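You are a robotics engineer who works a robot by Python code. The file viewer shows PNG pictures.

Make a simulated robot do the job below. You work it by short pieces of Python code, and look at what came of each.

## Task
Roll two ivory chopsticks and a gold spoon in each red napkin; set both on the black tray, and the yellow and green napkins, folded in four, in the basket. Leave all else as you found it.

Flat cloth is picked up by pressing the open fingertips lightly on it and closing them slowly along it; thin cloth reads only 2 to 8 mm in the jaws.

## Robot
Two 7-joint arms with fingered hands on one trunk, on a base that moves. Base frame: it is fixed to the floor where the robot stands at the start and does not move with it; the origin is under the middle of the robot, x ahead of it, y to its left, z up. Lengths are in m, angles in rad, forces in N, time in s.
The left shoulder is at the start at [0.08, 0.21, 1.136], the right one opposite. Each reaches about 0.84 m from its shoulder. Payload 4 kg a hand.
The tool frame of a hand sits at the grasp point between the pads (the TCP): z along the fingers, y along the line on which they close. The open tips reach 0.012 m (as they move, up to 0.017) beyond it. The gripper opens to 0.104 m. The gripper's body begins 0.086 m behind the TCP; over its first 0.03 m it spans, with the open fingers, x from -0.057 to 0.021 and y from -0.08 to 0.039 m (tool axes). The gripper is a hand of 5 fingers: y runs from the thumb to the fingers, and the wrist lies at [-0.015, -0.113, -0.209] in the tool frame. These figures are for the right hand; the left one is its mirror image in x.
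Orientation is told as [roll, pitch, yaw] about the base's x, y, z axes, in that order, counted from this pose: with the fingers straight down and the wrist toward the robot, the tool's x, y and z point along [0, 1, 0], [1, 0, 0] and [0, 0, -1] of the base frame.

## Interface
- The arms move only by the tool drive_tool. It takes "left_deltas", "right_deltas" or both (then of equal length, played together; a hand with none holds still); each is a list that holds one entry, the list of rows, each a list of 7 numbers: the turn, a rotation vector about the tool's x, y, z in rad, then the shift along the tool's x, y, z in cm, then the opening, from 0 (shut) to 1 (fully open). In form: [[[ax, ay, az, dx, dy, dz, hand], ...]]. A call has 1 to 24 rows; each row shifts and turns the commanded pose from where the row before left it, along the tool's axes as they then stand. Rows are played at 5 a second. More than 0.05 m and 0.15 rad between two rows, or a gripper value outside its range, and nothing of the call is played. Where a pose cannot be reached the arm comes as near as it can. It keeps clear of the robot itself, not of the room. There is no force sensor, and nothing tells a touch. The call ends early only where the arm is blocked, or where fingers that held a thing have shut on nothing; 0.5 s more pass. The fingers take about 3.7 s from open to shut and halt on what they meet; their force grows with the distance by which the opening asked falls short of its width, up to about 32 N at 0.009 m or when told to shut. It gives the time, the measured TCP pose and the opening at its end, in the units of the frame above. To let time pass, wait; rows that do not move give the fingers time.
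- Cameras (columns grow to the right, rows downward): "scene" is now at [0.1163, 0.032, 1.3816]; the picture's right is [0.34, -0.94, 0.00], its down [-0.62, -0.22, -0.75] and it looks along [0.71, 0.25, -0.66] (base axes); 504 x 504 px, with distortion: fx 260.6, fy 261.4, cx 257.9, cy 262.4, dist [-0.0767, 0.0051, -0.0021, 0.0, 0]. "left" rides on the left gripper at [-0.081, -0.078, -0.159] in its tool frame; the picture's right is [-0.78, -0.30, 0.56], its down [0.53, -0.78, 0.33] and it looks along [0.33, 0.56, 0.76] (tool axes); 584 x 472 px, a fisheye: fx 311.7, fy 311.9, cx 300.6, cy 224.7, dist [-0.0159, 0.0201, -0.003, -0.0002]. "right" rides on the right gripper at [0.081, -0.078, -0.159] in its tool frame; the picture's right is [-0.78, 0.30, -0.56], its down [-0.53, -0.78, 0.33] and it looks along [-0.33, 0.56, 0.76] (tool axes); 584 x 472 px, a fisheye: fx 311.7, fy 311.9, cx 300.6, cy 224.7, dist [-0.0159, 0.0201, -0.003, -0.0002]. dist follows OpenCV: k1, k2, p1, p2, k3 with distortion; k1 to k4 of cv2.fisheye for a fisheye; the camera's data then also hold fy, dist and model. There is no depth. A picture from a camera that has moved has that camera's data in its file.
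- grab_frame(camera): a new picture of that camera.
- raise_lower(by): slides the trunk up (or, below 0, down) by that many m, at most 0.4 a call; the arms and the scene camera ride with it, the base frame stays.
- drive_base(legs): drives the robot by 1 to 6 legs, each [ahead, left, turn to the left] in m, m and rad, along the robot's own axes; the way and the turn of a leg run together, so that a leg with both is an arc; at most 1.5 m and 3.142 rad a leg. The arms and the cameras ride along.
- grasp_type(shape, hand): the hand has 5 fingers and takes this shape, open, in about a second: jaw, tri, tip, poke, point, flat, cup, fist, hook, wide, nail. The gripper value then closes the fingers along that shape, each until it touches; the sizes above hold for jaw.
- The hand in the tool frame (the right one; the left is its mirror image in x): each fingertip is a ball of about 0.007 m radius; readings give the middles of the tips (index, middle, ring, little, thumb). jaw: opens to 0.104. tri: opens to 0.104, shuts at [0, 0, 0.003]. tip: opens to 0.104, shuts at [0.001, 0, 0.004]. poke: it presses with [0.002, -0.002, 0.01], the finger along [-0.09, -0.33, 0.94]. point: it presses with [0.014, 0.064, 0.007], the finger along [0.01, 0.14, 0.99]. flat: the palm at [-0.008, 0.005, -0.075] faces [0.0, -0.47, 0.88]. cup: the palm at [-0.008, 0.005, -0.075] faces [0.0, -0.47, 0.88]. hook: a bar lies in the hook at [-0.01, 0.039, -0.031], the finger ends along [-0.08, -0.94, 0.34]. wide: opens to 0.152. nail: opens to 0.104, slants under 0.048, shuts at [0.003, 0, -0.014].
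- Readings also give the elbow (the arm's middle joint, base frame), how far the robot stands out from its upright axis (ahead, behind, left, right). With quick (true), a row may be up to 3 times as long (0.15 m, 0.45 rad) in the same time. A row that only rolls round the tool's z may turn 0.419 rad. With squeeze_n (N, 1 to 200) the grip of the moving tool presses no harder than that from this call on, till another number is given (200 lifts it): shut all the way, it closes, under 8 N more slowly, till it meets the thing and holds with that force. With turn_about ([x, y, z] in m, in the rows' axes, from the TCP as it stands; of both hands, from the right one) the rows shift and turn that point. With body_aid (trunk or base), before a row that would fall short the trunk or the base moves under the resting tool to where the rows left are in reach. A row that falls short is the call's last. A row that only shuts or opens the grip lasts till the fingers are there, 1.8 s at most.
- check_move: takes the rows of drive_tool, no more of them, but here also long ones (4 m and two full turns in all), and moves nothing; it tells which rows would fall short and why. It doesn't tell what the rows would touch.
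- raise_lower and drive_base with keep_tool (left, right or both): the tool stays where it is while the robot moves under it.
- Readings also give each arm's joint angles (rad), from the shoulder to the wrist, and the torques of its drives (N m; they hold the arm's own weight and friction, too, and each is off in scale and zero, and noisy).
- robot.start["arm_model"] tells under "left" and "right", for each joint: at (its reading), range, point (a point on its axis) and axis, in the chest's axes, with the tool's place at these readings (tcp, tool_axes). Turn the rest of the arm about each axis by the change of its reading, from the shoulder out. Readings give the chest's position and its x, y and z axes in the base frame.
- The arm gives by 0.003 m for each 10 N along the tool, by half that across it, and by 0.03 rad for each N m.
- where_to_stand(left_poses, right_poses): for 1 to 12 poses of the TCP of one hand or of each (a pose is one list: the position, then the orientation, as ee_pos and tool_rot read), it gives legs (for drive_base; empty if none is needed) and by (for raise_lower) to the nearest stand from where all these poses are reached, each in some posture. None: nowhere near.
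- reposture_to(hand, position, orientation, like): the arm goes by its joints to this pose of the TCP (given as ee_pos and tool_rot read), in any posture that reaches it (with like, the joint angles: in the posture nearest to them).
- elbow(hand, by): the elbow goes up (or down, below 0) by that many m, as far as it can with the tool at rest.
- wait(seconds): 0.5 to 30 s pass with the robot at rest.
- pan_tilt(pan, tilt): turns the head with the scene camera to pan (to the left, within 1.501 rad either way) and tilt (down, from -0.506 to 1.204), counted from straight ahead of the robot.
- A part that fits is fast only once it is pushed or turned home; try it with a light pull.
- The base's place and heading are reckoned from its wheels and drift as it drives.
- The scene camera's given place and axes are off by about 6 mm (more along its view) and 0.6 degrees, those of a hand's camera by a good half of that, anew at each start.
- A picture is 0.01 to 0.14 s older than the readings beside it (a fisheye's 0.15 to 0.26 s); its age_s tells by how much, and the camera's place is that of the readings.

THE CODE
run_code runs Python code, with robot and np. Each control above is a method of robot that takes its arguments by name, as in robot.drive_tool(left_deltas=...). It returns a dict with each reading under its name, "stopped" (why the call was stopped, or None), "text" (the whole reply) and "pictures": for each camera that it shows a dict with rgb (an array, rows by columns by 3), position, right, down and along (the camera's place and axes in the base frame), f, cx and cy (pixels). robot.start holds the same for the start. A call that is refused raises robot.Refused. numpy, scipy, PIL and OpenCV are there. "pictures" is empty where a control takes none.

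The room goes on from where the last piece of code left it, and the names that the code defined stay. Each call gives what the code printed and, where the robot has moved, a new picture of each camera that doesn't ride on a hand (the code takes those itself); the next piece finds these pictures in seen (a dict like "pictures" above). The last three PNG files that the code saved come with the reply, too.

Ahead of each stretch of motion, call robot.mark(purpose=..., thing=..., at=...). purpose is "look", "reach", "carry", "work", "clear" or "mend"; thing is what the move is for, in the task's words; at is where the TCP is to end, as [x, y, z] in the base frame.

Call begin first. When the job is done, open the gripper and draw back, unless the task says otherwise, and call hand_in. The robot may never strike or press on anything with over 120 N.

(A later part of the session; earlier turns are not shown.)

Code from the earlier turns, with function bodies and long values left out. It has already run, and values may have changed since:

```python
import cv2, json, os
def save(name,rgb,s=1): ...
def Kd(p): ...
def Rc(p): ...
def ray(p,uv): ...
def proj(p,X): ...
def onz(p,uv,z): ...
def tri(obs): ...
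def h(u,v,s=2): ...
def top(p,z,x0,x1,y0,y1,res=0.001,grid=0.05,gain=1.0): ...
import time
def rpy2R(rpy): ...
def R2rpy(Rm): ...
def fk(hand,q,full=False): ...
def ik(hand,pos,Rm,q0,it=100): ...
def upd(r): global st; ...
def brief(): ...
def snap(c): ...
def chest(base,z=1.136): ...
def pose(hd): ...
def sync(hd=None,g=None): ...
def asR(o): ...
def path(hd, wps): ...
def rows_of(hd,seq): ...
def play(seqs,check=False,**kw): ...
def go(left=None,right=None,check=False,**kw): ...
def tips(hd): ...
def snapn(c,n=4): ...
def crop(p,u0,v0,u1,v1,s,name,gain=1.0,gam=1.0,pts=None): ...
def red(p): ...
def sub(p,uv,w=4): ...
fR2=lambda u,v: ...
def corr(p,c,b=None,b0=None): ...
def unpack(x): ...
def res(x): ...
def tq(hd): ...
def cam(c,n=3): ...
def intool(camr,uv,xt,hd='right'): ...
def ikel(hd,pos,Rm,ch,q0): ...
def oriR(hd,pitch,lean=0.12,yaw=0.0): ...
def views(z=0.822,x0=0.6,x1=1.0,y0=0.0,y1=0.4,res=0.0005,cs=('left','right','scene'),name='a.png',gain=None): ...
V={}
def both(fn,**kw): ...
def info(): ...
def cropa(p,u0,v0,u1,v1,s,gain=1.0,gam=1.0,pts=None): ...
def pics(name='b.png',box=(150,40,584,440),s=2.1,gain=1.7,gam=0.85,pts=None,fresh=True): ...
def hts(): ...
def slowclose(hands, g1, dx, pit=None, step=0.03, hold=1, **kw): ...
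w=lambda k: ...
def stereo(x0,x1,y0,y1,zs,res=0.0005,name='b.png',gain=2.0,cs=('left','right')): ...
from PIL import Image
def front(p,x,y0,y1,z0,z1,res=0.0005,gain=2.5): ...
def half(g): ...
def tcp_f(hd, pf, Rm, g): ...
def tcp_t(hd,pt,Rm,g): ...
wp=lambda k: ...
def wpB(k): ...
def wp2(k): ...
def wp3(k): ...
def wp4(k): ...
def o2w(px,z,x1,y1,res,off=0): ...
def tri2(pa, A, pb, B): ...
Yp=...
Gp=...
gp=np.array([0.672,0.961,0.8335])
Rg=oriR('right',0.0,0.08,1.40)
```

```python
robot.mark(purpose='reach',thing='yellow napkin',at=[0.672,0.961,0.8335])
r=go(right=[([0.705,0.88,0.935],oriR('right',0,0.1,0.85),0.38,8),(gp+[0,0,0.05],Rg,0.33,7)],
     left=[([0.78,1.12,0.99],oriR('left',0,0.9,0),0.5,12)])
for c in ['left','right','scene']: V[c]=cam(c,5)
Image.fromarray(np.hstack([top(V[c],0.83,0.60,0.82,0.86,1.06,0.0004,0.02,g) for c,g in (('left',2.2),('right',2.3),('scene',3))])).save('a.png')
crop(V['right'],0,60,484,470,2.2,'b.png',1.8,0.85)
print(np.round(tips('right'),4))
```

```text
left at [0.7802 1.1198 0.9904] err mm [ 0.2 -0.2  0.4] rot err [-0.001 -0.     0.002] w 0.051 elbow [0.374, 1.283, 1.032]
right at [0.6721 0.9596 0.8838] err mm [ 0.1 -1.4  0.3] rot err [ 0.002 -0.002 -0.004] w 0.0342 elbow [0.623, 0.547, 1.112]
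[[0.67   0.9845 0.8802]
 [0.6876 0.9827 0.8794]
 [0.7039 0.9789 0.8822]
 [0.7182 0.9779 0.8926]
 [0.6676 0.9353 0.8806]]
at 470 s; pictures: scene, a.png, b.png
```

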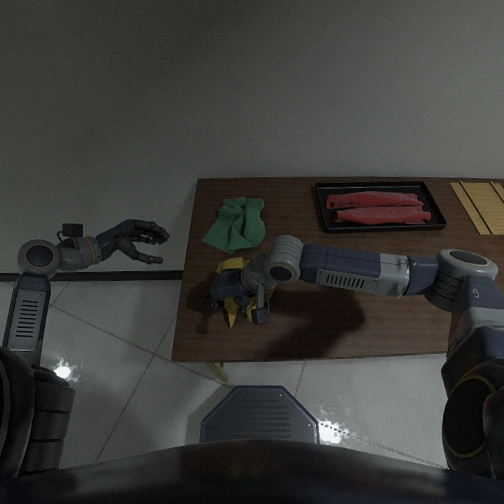

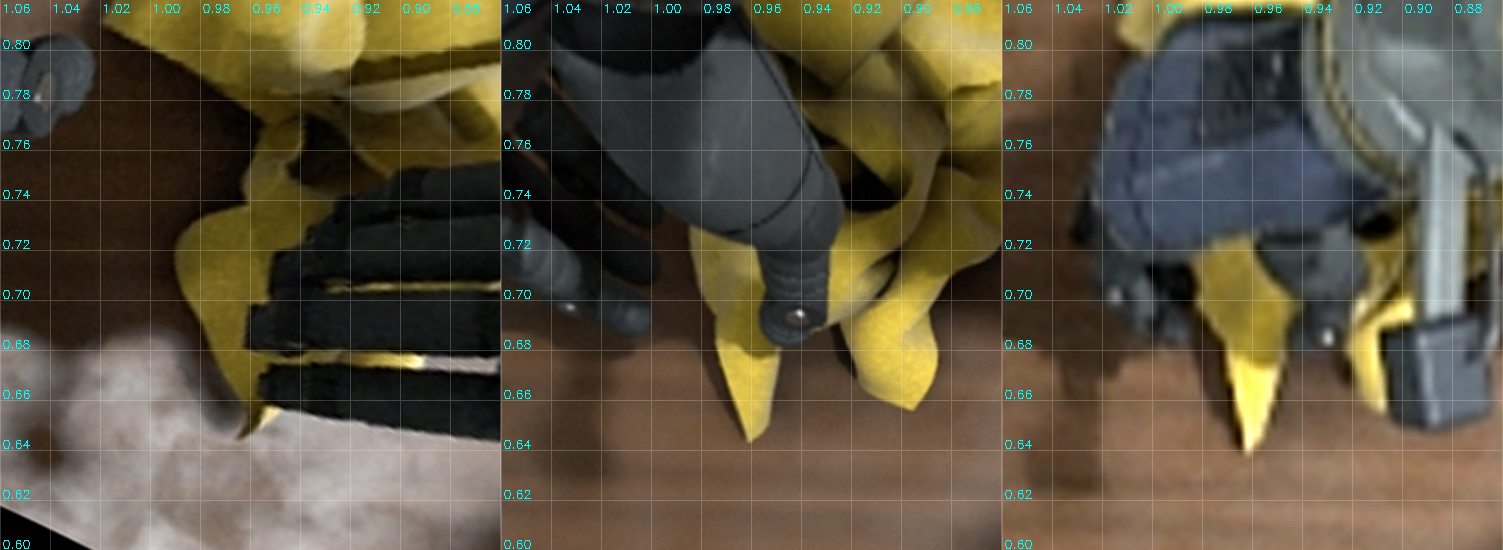

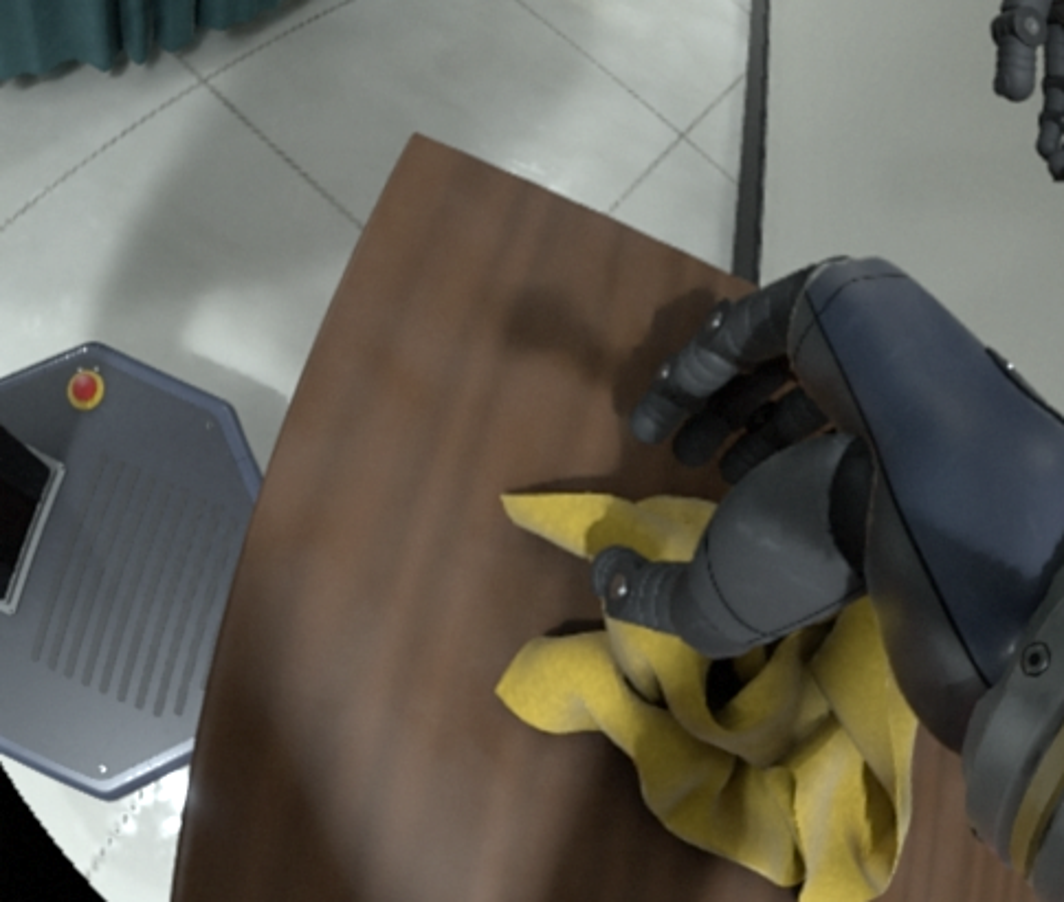

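```python
gp=np.array([0.670,0.9635,0.8312]); Rg=oriR('right',-0.01,0.06,1.40)
r=go(right=[(gp+[0,0,0.012],Rg,0.40,4),(gp,Rg,0.40,3)])
r=slowclose(['right'],0.13,[0,-0.001,0],step=0.06,squeeze_n=9)
V['right']=cam('right',5); crop(V['right'],100,160,484,470,2.6,'b.png',1.8,0.85)
info()
```

```text
right at [0.6697 0.9628 0.8322] err mm [-0.3 -0.7  1. ] rot err [0.002 0.001 0.002] w 0.0411 elbow [0.612, 0.554, 1.091]
right at [0.6696 0.9621 0.8313] err mm [-0.4 -0.4  0.1] rot err [0.001 0.001 0.002] w 0.0171 elbow [0.611, 0.553, 1.091]
left tq [-0.14  7.34  3.99  3.99  1.16  0.55  0.07] tips [[32.0, 3.7], [32.6, 3.6], [33.1, 0.7], [-34.0, 2.9]]
right tq [0.15 7.3  2.5  3.16 0.03 0.66 0.23] tips [[11.7, 1.8], [14.9, 3.1], [12.1, -0.1], [-4.7, 0.2]]
tilt [0.002, 0.0009, 1.0] t 473.5
at 474 s; pictures: scene, b.png
```

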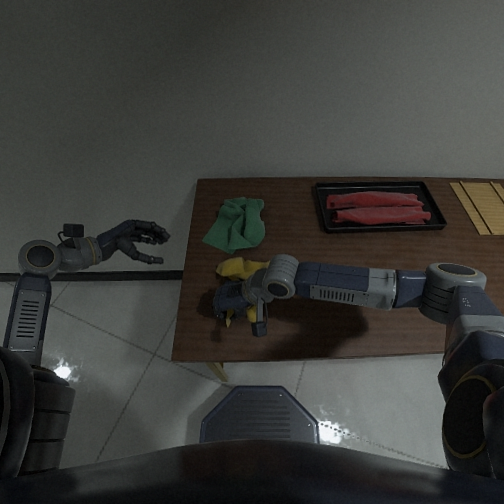

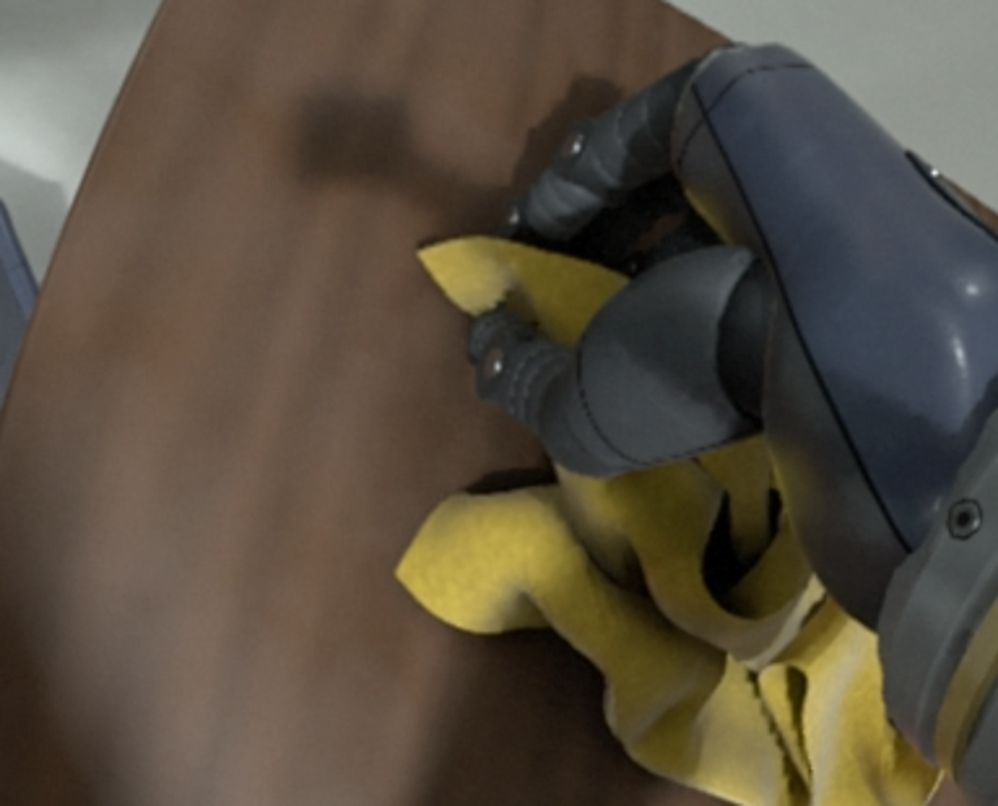

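```python
r=go(right=[(None,None,0.0,1)],squeeze_n=9); info()
robot.mark(purpose='work',thing='yellow napkin: lift it by a corner to shake it out',at=[0.78,0.80,1.30])
r=go(right=[(gp+[0.003,0,0.015],None,0,3),([0.70,0.93,0.95],oriR('right',-0.1,0.3,1.15),0,7)])
info()
for c in ['left','right','scene']: V[c]=cam(c,3)
pics('b.png',box=(100,0,584,470),s=1.7,fresh=False)
```

```text
right at [0.6697 0.962  0.8312] err mm [-0.3 -0.5  0. ] rot err [0.001 0.001 0.002] w 0.0084 elbow [0.611, 0.553, 1.091]
left tq [-0.1   7.45  4.01  3.84  1.15  0.56  0.04] tips [[32.0, 3.7], [32.6, 3.6], [33.1, 0.7], [-34.0, 2.9]]
right tq [0.17 7.45 2.56 3.33 0.06 0.7  0.24] tips [[8.8, 2.8], [10.1, 2.6], [6.5, 0.1], [-4.4, 0.3]]
tilt [0.002, 0.0009, 1.0] t 474.5
right at [0.6995 0.9289 0.95  ] err mm [-0.5 -1.1  0. ] rot err [-0.001  0.    -0.003] w 0.006 elbow [0.593, 0.501, 1.116]
left tq [-0.33  7.88  4.11  3.76  1.19  0.48  0.08] tips [[32.0, 3.7], [32.6, 3.6], [33.1, 0.7], [-34.0, 2.9]]
right tq [-0.4   7.77  3.18  2.62  0.22  0.97  0.21] tips [[8.8, 2.8], [7.8, 3.0], [3.3, -1.0], [-3.4, 1.1]]
tilt [0.0021, 0.0006, 1.0] t 477.0
at 477 s; pictures: scene, b.png
```

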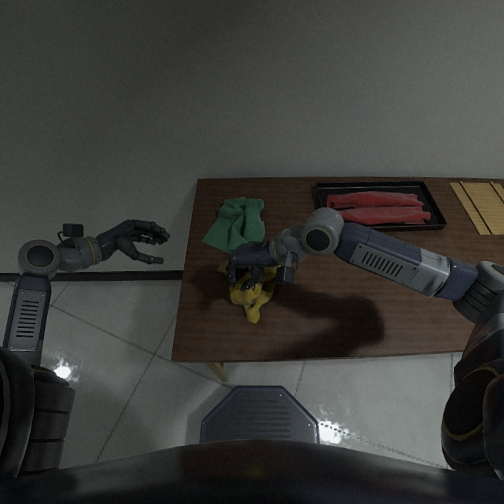

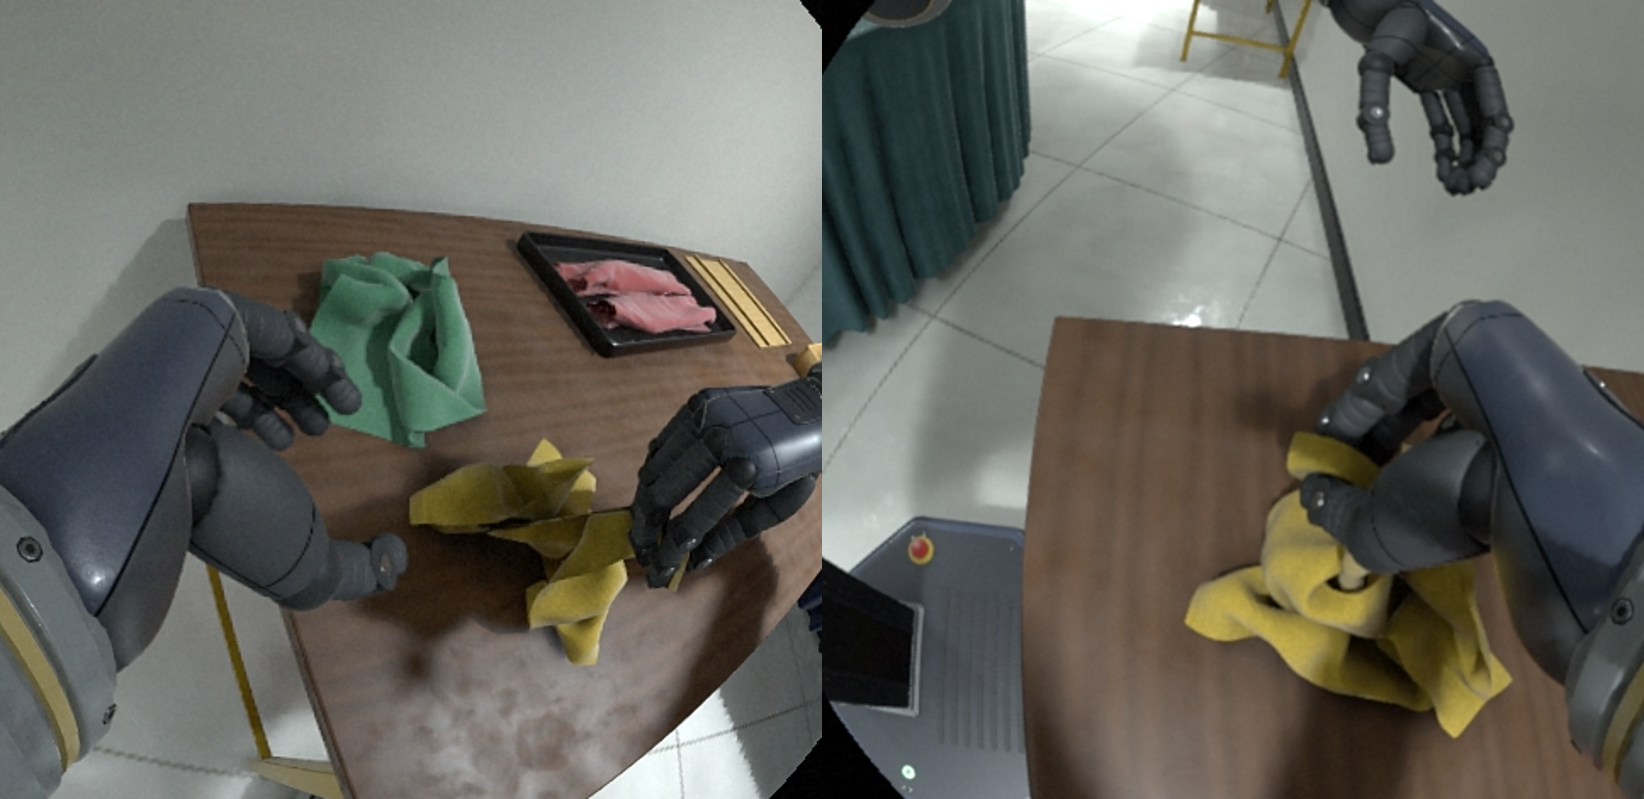

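```python
r=go(right=[([0.74,0.87,1.12],oriR('right',-0.25,0.75,0.65),0,8),([0.78,0.80,1.33],oriR('right',-0.3,1.3,0.0),0,10),(None,None,0,3)],
     left=[([0.78,1.12,0.99],oriR('left',0,0.9,0),0.5,4),([0.78,1.04,1.0],oriR('left',0,1.4,0),0.6,14)])
info()
for c in ['left','right','scene']: V[c]=cam(c,3)
crop(V['left'],0,0,584,472,2.0,'b.png',1.8,0.85)
crop(V['scene'],150,80,420,380,3.5,'a.png',2.2,0.85)
```

```text
left at [0.7806 1.0393 1.0004] err mm [ 0.6 -0.7  0.4] rot err [ 0.006 -0.003  0.   ] w 0.0603 elbow [0.37, 1.201, 0.986]
right at [0.7799 0.7991 1.3294] err mm [-0.1 -0.9 -0.6] rot err [0.005 0.    0.003] w 0.0054 elbow [0.491, 0.408, 1.166]
left tq [-0.29  4.1   2.54  4.94  1.53  0.04  0.06] tips [[38.4, 4.7], [39.0, 3.7], [38.4, 0.8], [-39.2, 3.3]]
right tq [ 0.54  7.63  2.86 -0.03 -0.06  1.45  0.16] tips [[8.8, 2.8], [7.8, 3.0], [3.3, -1.0], [-3.4, 1.1]]
tilt [0.0019, -0.0001, 1.0] t 482.3
at 485 s; pictures: scene, b.png, a.png
```

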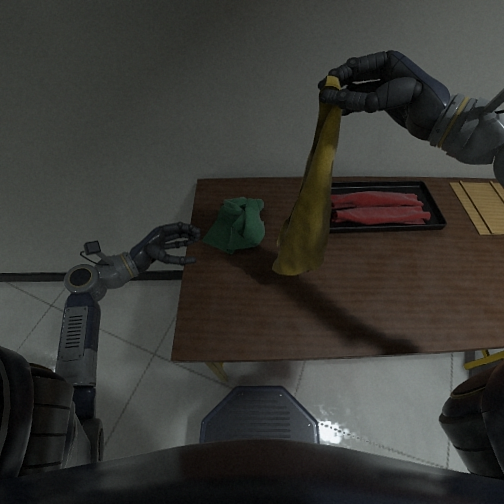

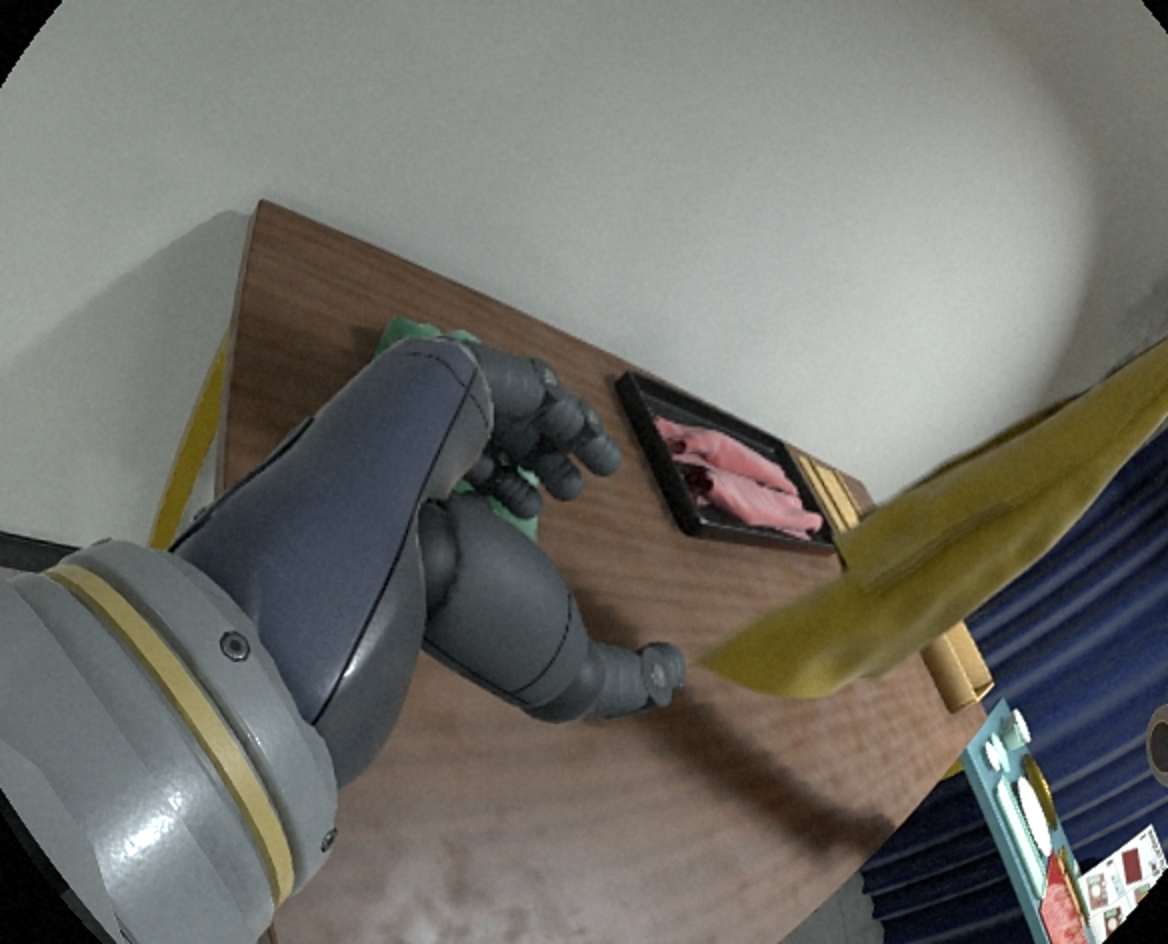

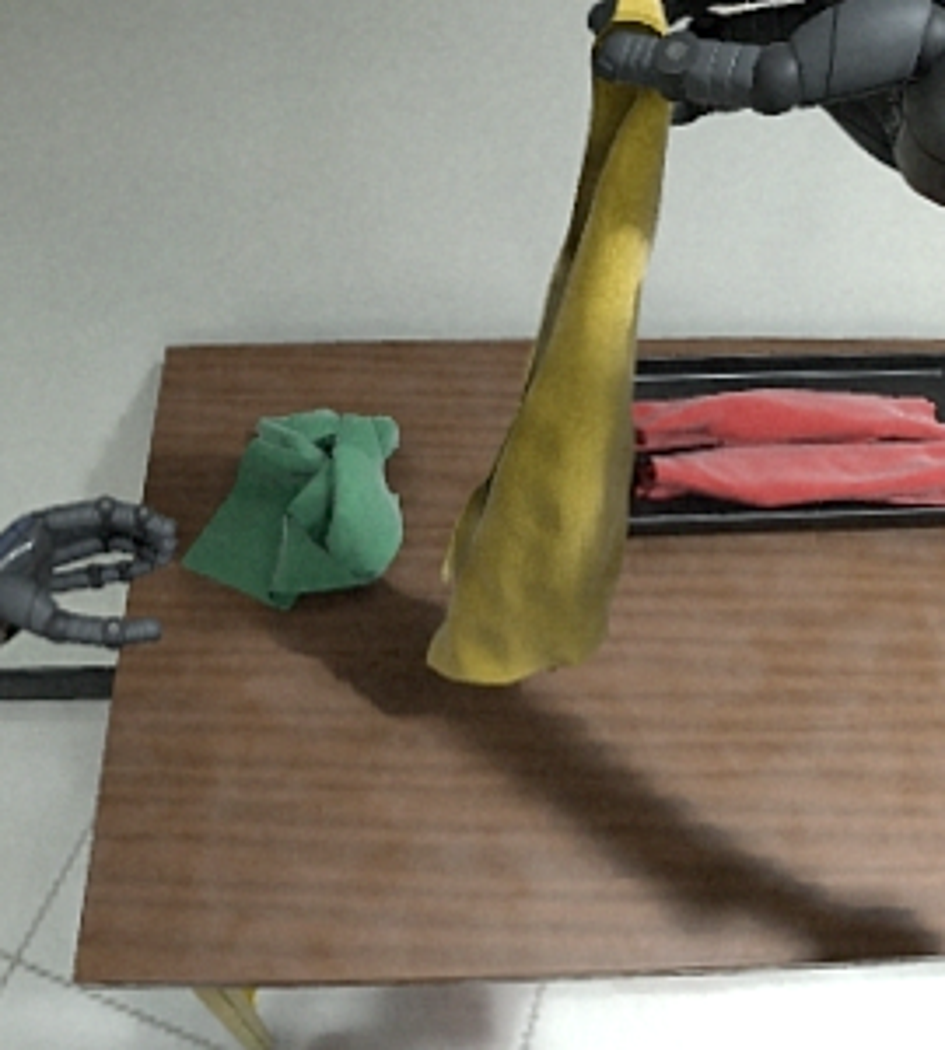

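```python
def side(p,y,x0,x1,z0,z1,res=0.0005,gain=2.0,step=0.02):
    zs=np.arange(z1,z0,-res); xs=np.arange(x1,x0,-res)   # seen from the left: x grows to the left
    X,Z=np.meshgrid(xs,zs); uv=proj(p,np.c_[X.ravel(),np.full(X.size,y),Z.ravel()]).astype(np.float32)
    im=cv2.remap(p['rgb'],uv[:,0].reshape(X.shape),uv[:,1].reshape(X.shape),cv2.INTER_CUBIC)
    im=(np.clip(im.astype(float)*gain/255,0,1)**0.8*255).astype(np.uint8).copy(); ov=im.copy()
    for z in np.arange(np.ceil(z0/step)*step,z1,step):
        r=int(round((z1-z)/res)); cv2.line(ov,(0,r),(im.shape[1],r),(255,255,255),1)
        for a in (im,ov): cv2.putText(a,'%.2f'%z,(2,r-2),0,0.4,(0,255,255),1)
    for x in np.arange(np.ceil(x0/step)*step,x1,step):
        c=int(round((x1-x)/res)); cv2.line(ov,(c,0),(c,im.shape[0]),(255,255,255),1)
        for a in (im,ov): cv2.putText(a,'%.2f'%x,(c+2,12),0,0.35,(0,255,255),1)
    return cv2.addWeighted(im,0.85,ov,0.15,0)
time.sleep(1.5)
for c in ['left','right','scene']: V[c]=cam(c,6)
Image.fromarray(np.hstack([side(V['left'],0.83,0.66,0.90,0.82,1.30,0.0005,2.4),front(V['scene'],0.78,0.68,0.92,0.82,1.30,0.0005,3.0),front(V['right'],0.78,0.68,0.92,0.82,1.30,0.0005,2.4)])).save('a.png')
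crop(V['right'],0,150,400,472,2.8,'b.png',2.2,0.85)
crop(V['left'],320,160,584,380,4.5,'c.png',2.6,0.85)
```

```text
at 485 s; pictures: a.png, b.png, c.png
```

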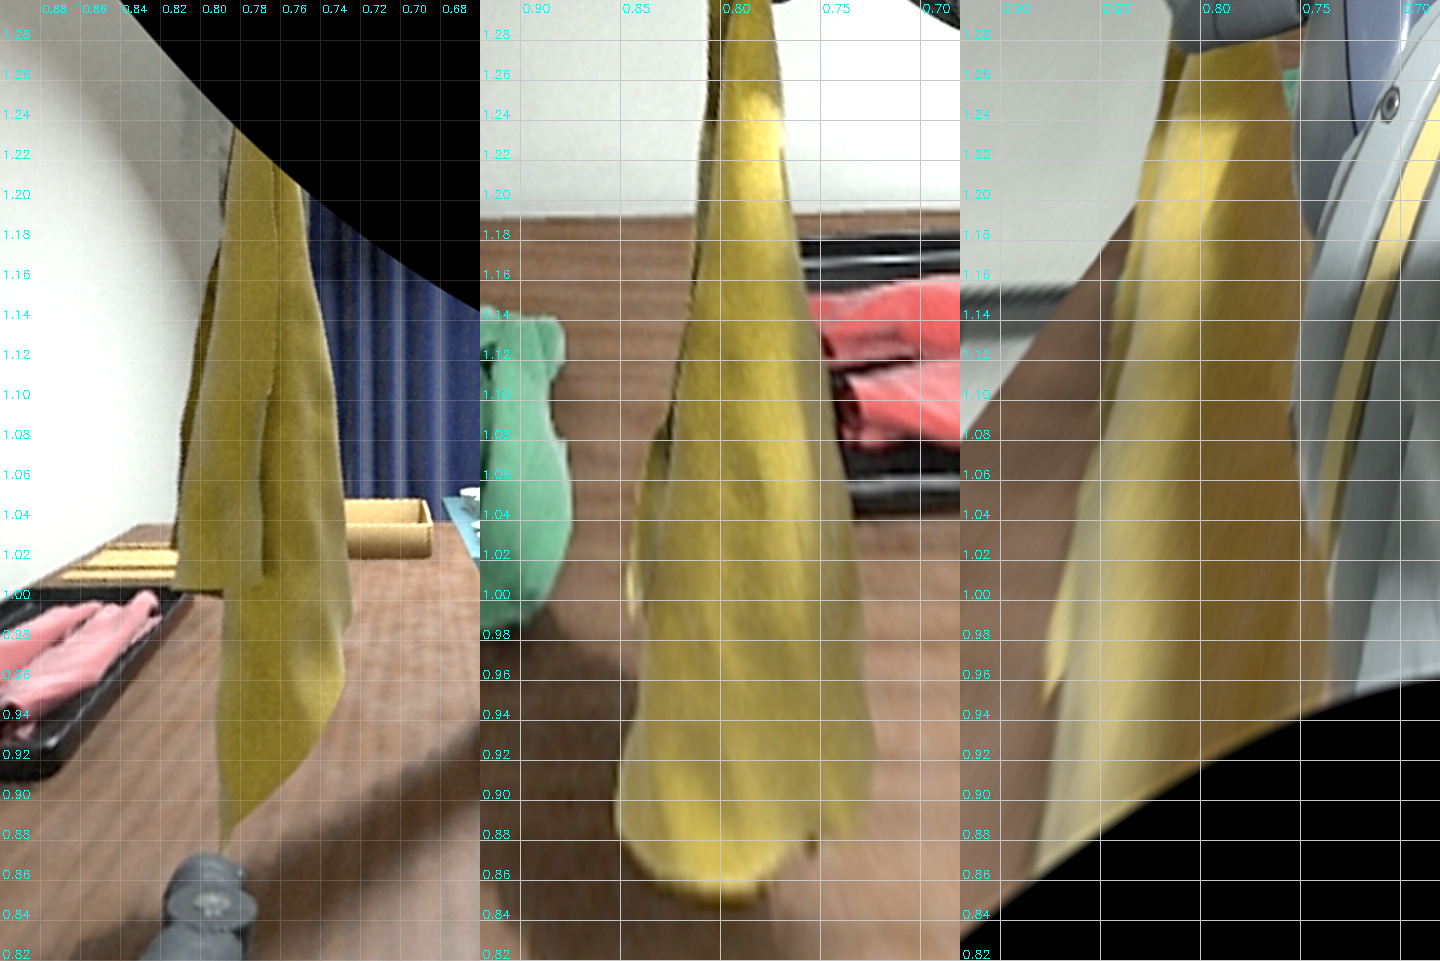

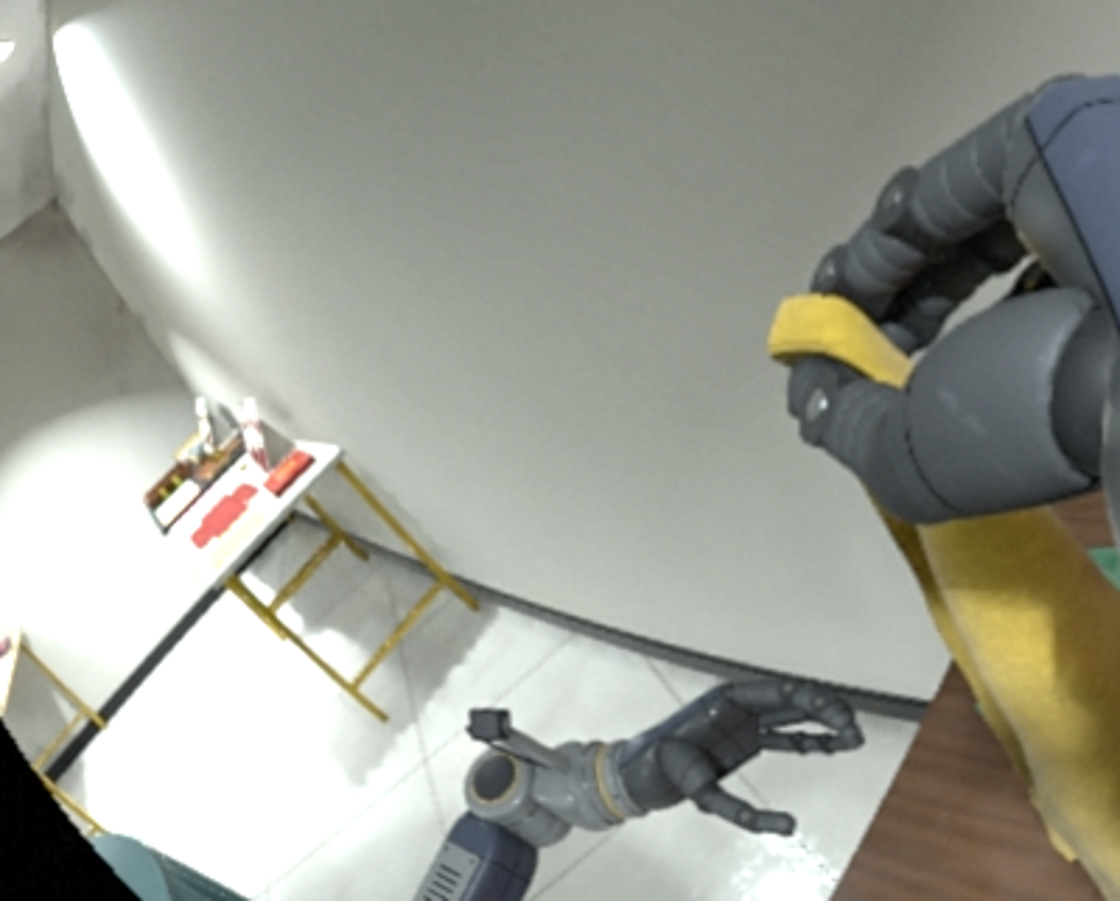

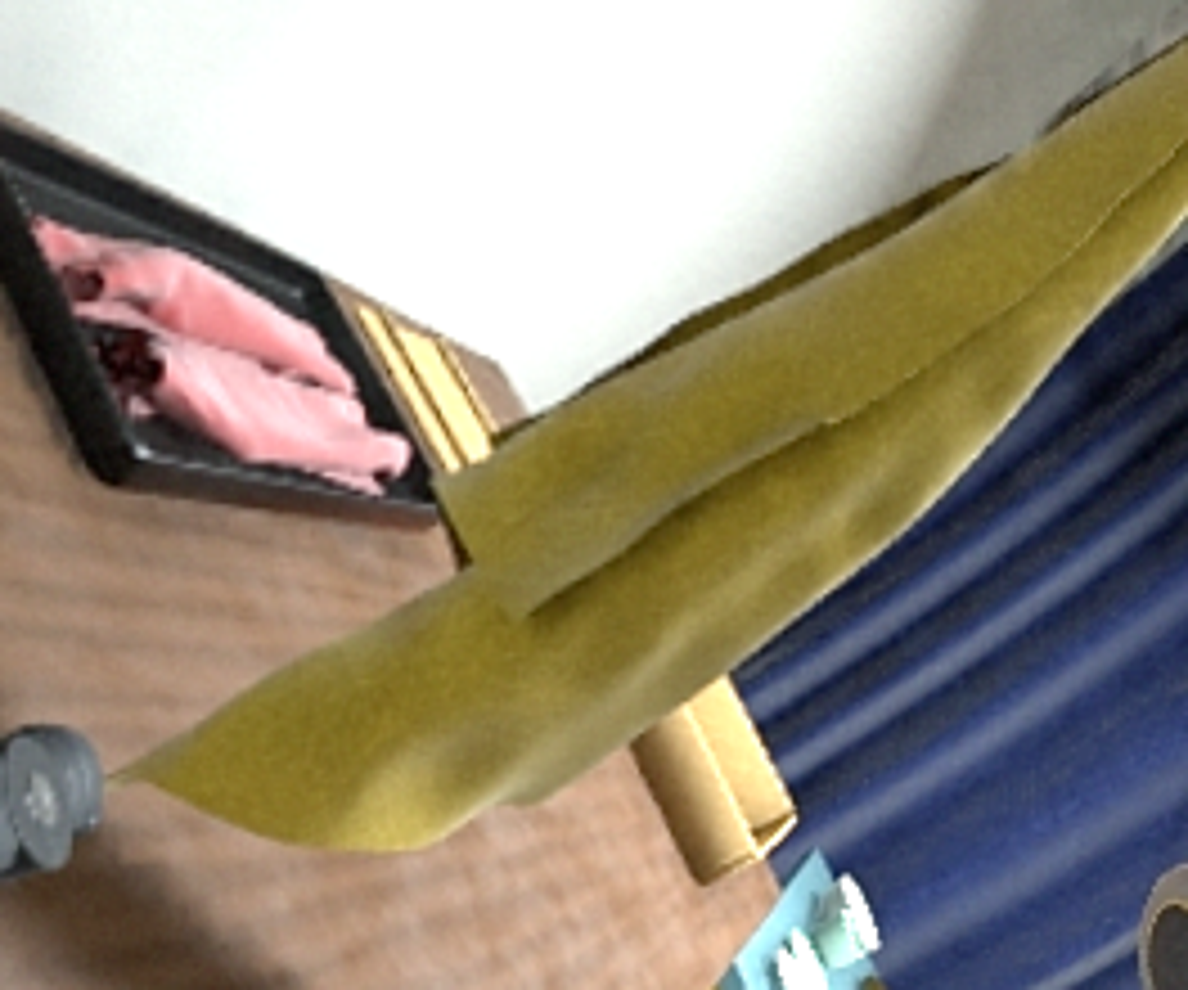

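```python
cL=np.array([0.90-261*0.0005,0.83,1.30-588*0.0005]); cS=np.array([0.78,0.92-(634-480)*0.0005,1.30-620*0.0005]); cR=np.array([0.78,0.92-(1048-960)*0.0005,1.30-705*0.0005])
print(tri2(V['left'],cL,V['scene'],cS),tri2(V['left'],cL,V['right'],cR),tri2(V['scene'],cS,V['right'],cR))
for c in V: print(c,np.round(V[c]['position'],3))
def cone(p,pt,size,res,gain):
    # undistorted close view toward pt, z up
    o=np.array(p['position']); d=np.array(pt)-o; L=np.linalg.norm(d); d/=L
    r_=np.cross(d,[0,0,1.]); r_/=np.linalg.norm(r_); dn=np.cross(d,r_)
    a=np.arange(-size,size,res); A,B=np.meshgrid(a,a)
    uv=proj(p,np.array(pt)+A.reshape(-1,1)*r_+B.reshape(-1,1)*dn).astype(np.float32)
    im=cv2.remap(p['rgb'],uv[:,0].reshape(A.shape),uv[:,1].reshape(A.shape),cv2.INTER_CUBIC)
    im=(np.clip(im.astype(float)*gain/255,0,1)**0.85*255).astype(np.uint8).copy()
    n=len(a)//2; cv2.circle(im,(n,n),4,(0,255,255),1)
    return im,(lambda u,v: np.array(pt)+(u-n)*res*r_+(v-n)*res*dn)
pt=tri2(V['left'],cL,V['scene'],cS)[0]
Image.fromarray(np.hstack([cone(V[c],pt,0.09,0.0003,g)[0] for c,g in (('left',3),('scene',3),('right',2.2))])).save('a.png')
```

```text
(array([0.7661, 0.8448, 1.01  ]), np.float64(0.7)) (array([0.7654, 0.8477, 1.011 ]), np.float64(0.9)) (array([0.7636, 0.8456, 1.0141]), np.float64(1.5))
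left [0.696 1.182 1.107]
right [0.667 0.664 1.422]
scene [0.427 0.888 1.486]
at 485 s; pictures: a.png
```

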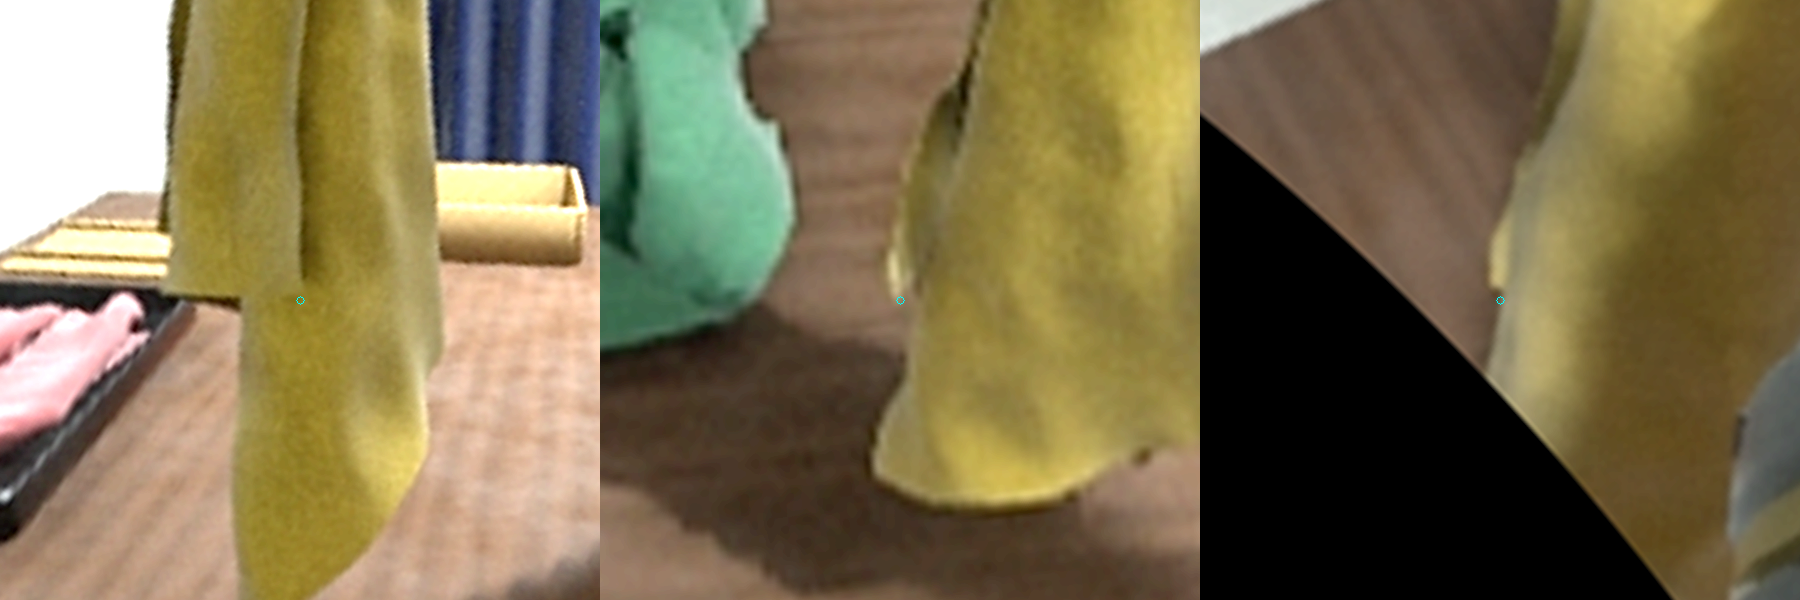

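```python
robot.mark(purpose='reach',thing='yellow napkin: its next corner',at=[0.83,0.81,1.035])
wr=[([0.80,0.78,1.33],oriR('right',-0.3,1.3,-0.8),0,14),(None,None,0,2)]
wl=[([0.822,0.925,1.035],oriR('left',0,1.4,0.26),0.45,14)]
r=go(left=wl,right=wr,check=True)
if 'every row' in r['text']:
    r=go(left=wl,right=wr)
    time.sleep(2.0)
    for c in ['left','right','scene']: V[c]=cam(c,4)
    pt=np.array([0.823,0.823,1.013])
    cs=[cone(V[c],pt,0.09,0.0003,g) for c,g in (('left',3),('scene',3),('right',2.2))]
    Image.fromarray(np.hstack([c[0] for c in cs])).save('a.png')
```

```text
every row is in reach
left fingertips at the last pose, as now bent (base frame): [[0.86, 0.929, 1.04], [0.859, 0.932, 1.023], [0.858, 0.939, 1.007], [0.856, 0.953, 0.996], [0.785, 0.911, 1.034]]
right fingertips at the last pose, as now bent (base frame): [[0.808, 0.777, 1.337], [0.808, 0.771, 1.321], [0.803, 0.765, 1.305], [0.796, 0.75, 1.295], [0.799, 0.782, 1.329]]
left at [0.8227 0.924  1.0348] err mm [ 0.7 -1.  -0.2] rot err [0.005 0.005 0.004] w 0.0477 elbow [0.38, 1.187, 0.981]
right at [0.8    0.7785 1.3298] err mm [ 0.  -1.5 -0.2] rot err [0.005 0.002 0.005] w 0.0024 elbow [0.589, 0.448, 1.213]
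at 490 s; pictures: scene, a.png
```

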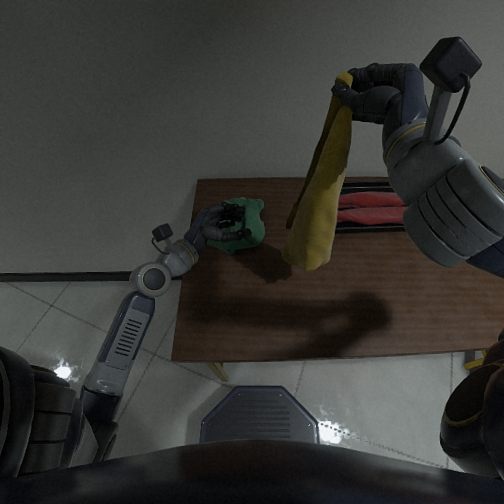

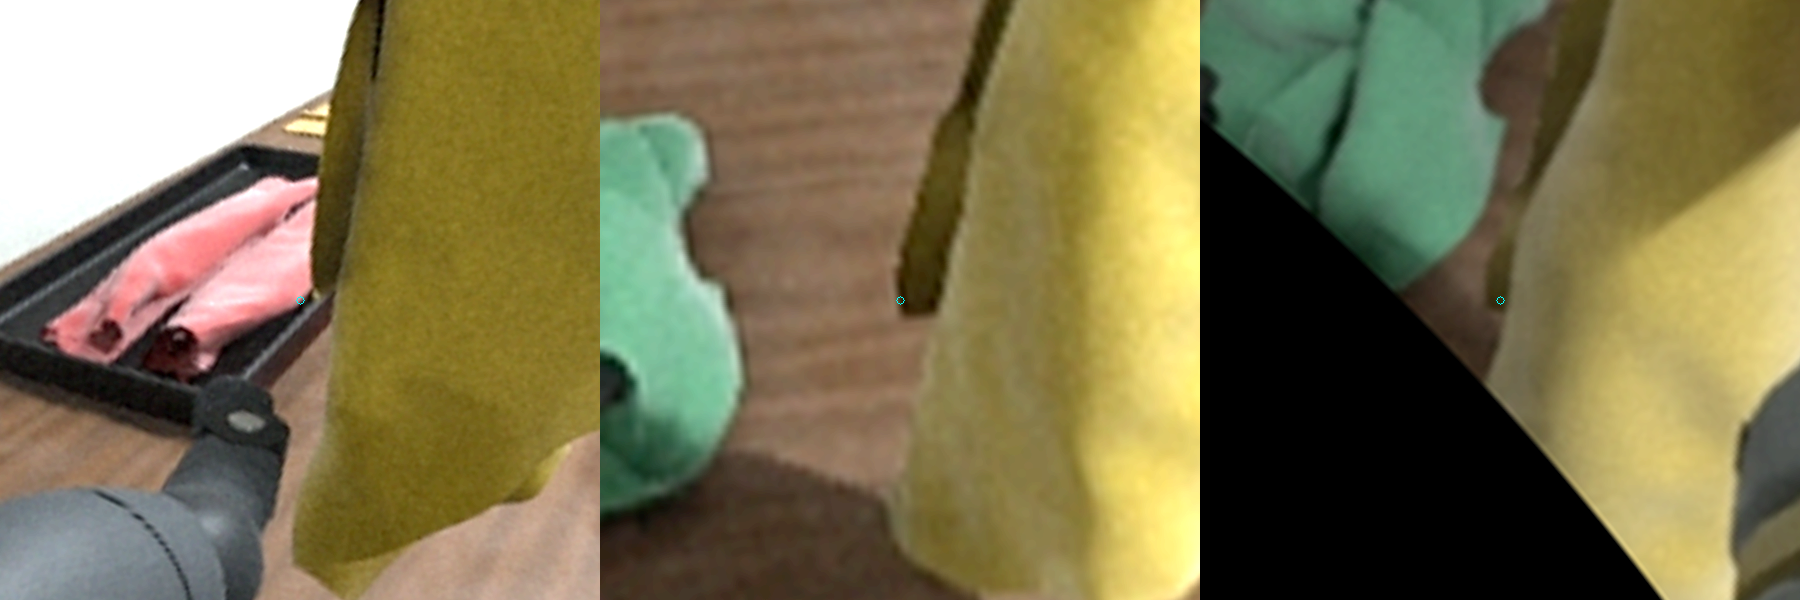

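```python
A=cs[0][1](315,298);B=cs[1][1](302,316);Cc=cs[2][1](290,308)
print(tri2(V['left'],A,V['scene'],B),tri2(V['left'],A,V['right'],Cc),tri2(V['scene'],B,V['right'],Cc))
print('body fold', tri2(V['left'],cs[0][1](340,270),V['scene'],cs[1][1](335,330)))
crop(V['right'],200,200,484,472,3.5,'b.png',2.2,0.85)
crop(V['scene'],300,50,400,150,8,'c.png',2.5,0.85)
info(); print(tips('left'))
```

```text
(array([0.8168, 0.8236, 1.0146]), np.float64(2.1)) (array([0.8176, 0.8246, 1.016 ]), np.float64(1.0)) (array([0.8191, 0.8242, 1.0117]), np.float64(2.9))
body fold (array([0.8102, 0.8154, 1.0194]), np.float64(8.5))
left tq [-0.03  1.66  2.13  5.62  0.71  0.71  0.  ] tips [[31.5, 3.5], [31.3, 3.4], [31.3, 0.5], [-30.3, 3.8]]
right tq [ 0.24  7.95  2.1  -1.39 -1.27  0.77  0.16] tips [[8.5, 3.7], [7.8, 2.5], [3.3, -1.0], [-2.9, 0.9]]
tilt [0.0019, -0.0003, 1.0] t 488.1
[[0.8543 0.9279 1.0401]
 [0.8532 0.9308 1.0231]
 [0.8517 0.9364 1.0072]
 [0.85   0.9519 0.9935]
 [0.7944 0.9125 1.0339]]
at 490 s; pictures: b.png, c.png
```

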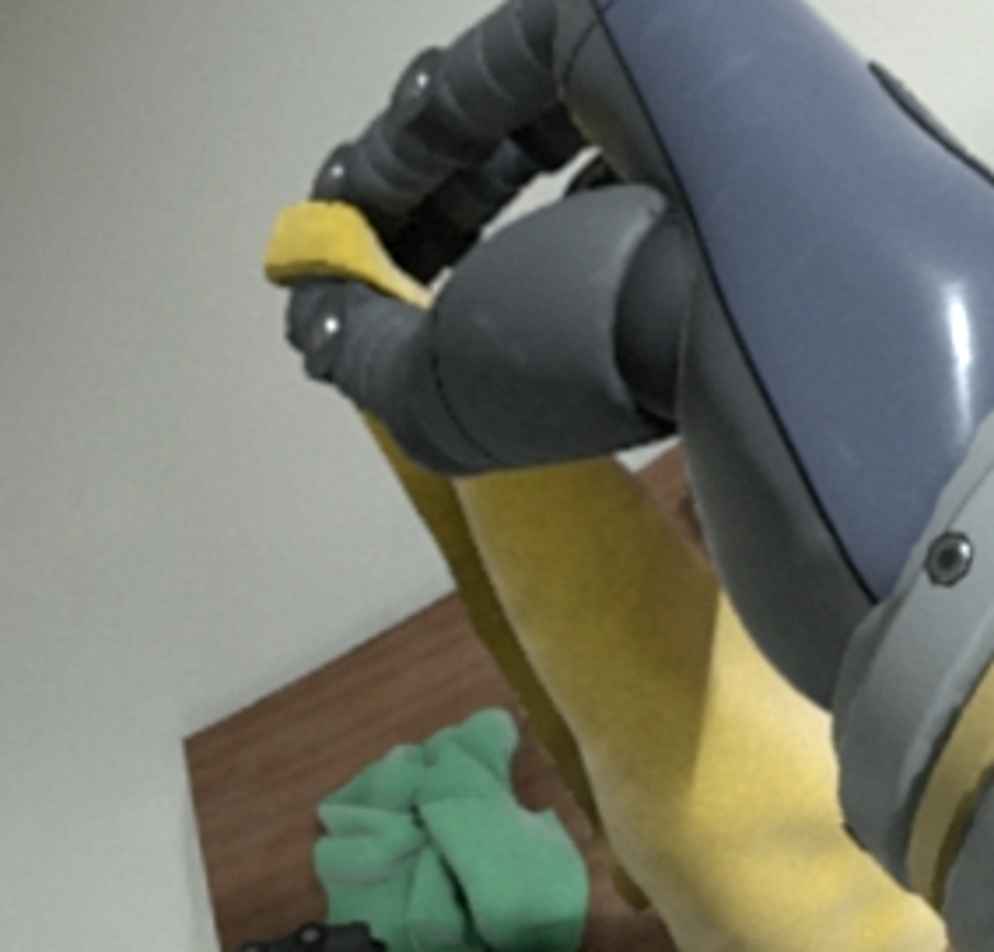

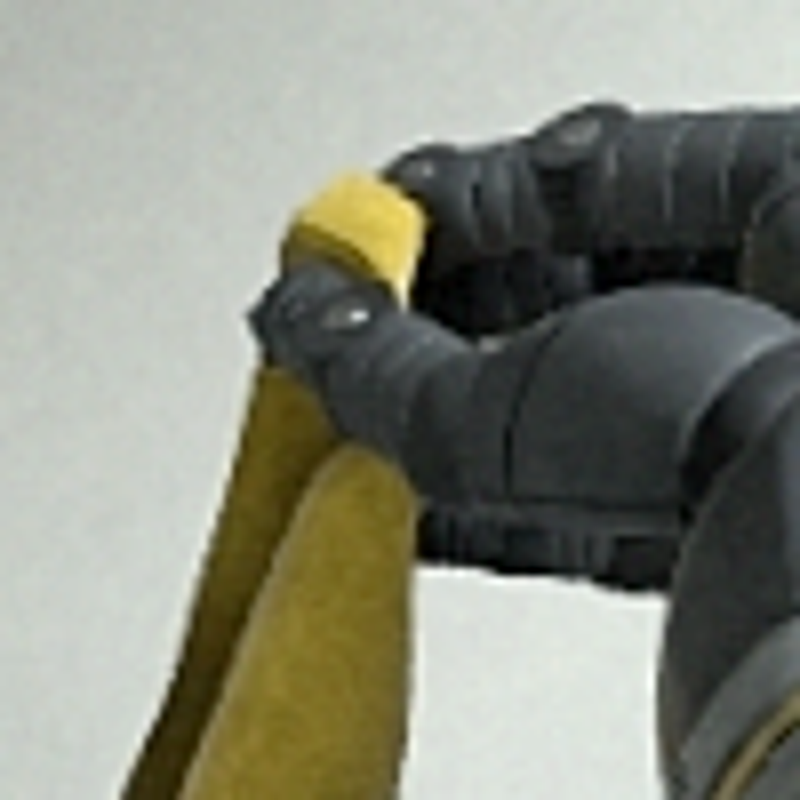

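```python
Rl=oriR('left',0,1.4,0.26)
wl=[(tcp_t('left',[0.803,0.848,1.037],Rl,0.45),Rl,0.45,5),(tcp_t('left',[0.8035,0.825,1.037],Rl,0.45),Rl,0.45,3),(tcp_t('left',[0.809,0.801,1.037],Rl,0.45),Rl,0.45,4)]
r=go(left=wl)
time.sleep(1.0)
for c in ['left','right','scene']: V[c]=cam(c,4)
pt=np.array([0.8175,0.824,1.014])
cs=[cone(V[c],pt,0.09,0.0003,g) for c,g in (('left',3),('scene',3),('right',2.2))]
Image.fromarray(np.hstack([c[0] for c in cs])).save('a.png'); print(tips('left'))
```

```text
left at [0.8392 0.8099 1.0368] err mm [ 0.5 -1.6 -0.6] rot err [0.005 0.003 0.004] w 0.0477 elbow [0.434, 1.141, 0.971]
[[0.8708 0.8138 1.0421]
 [0.8698 0.8167 1.0252]
 [0.8682 0.8223 1.0093]
 [0.8666 0.8379 0.9956]
 [0.8109 0.7984 1.0358]]
at 494 s; pictures: scene, a.png
```

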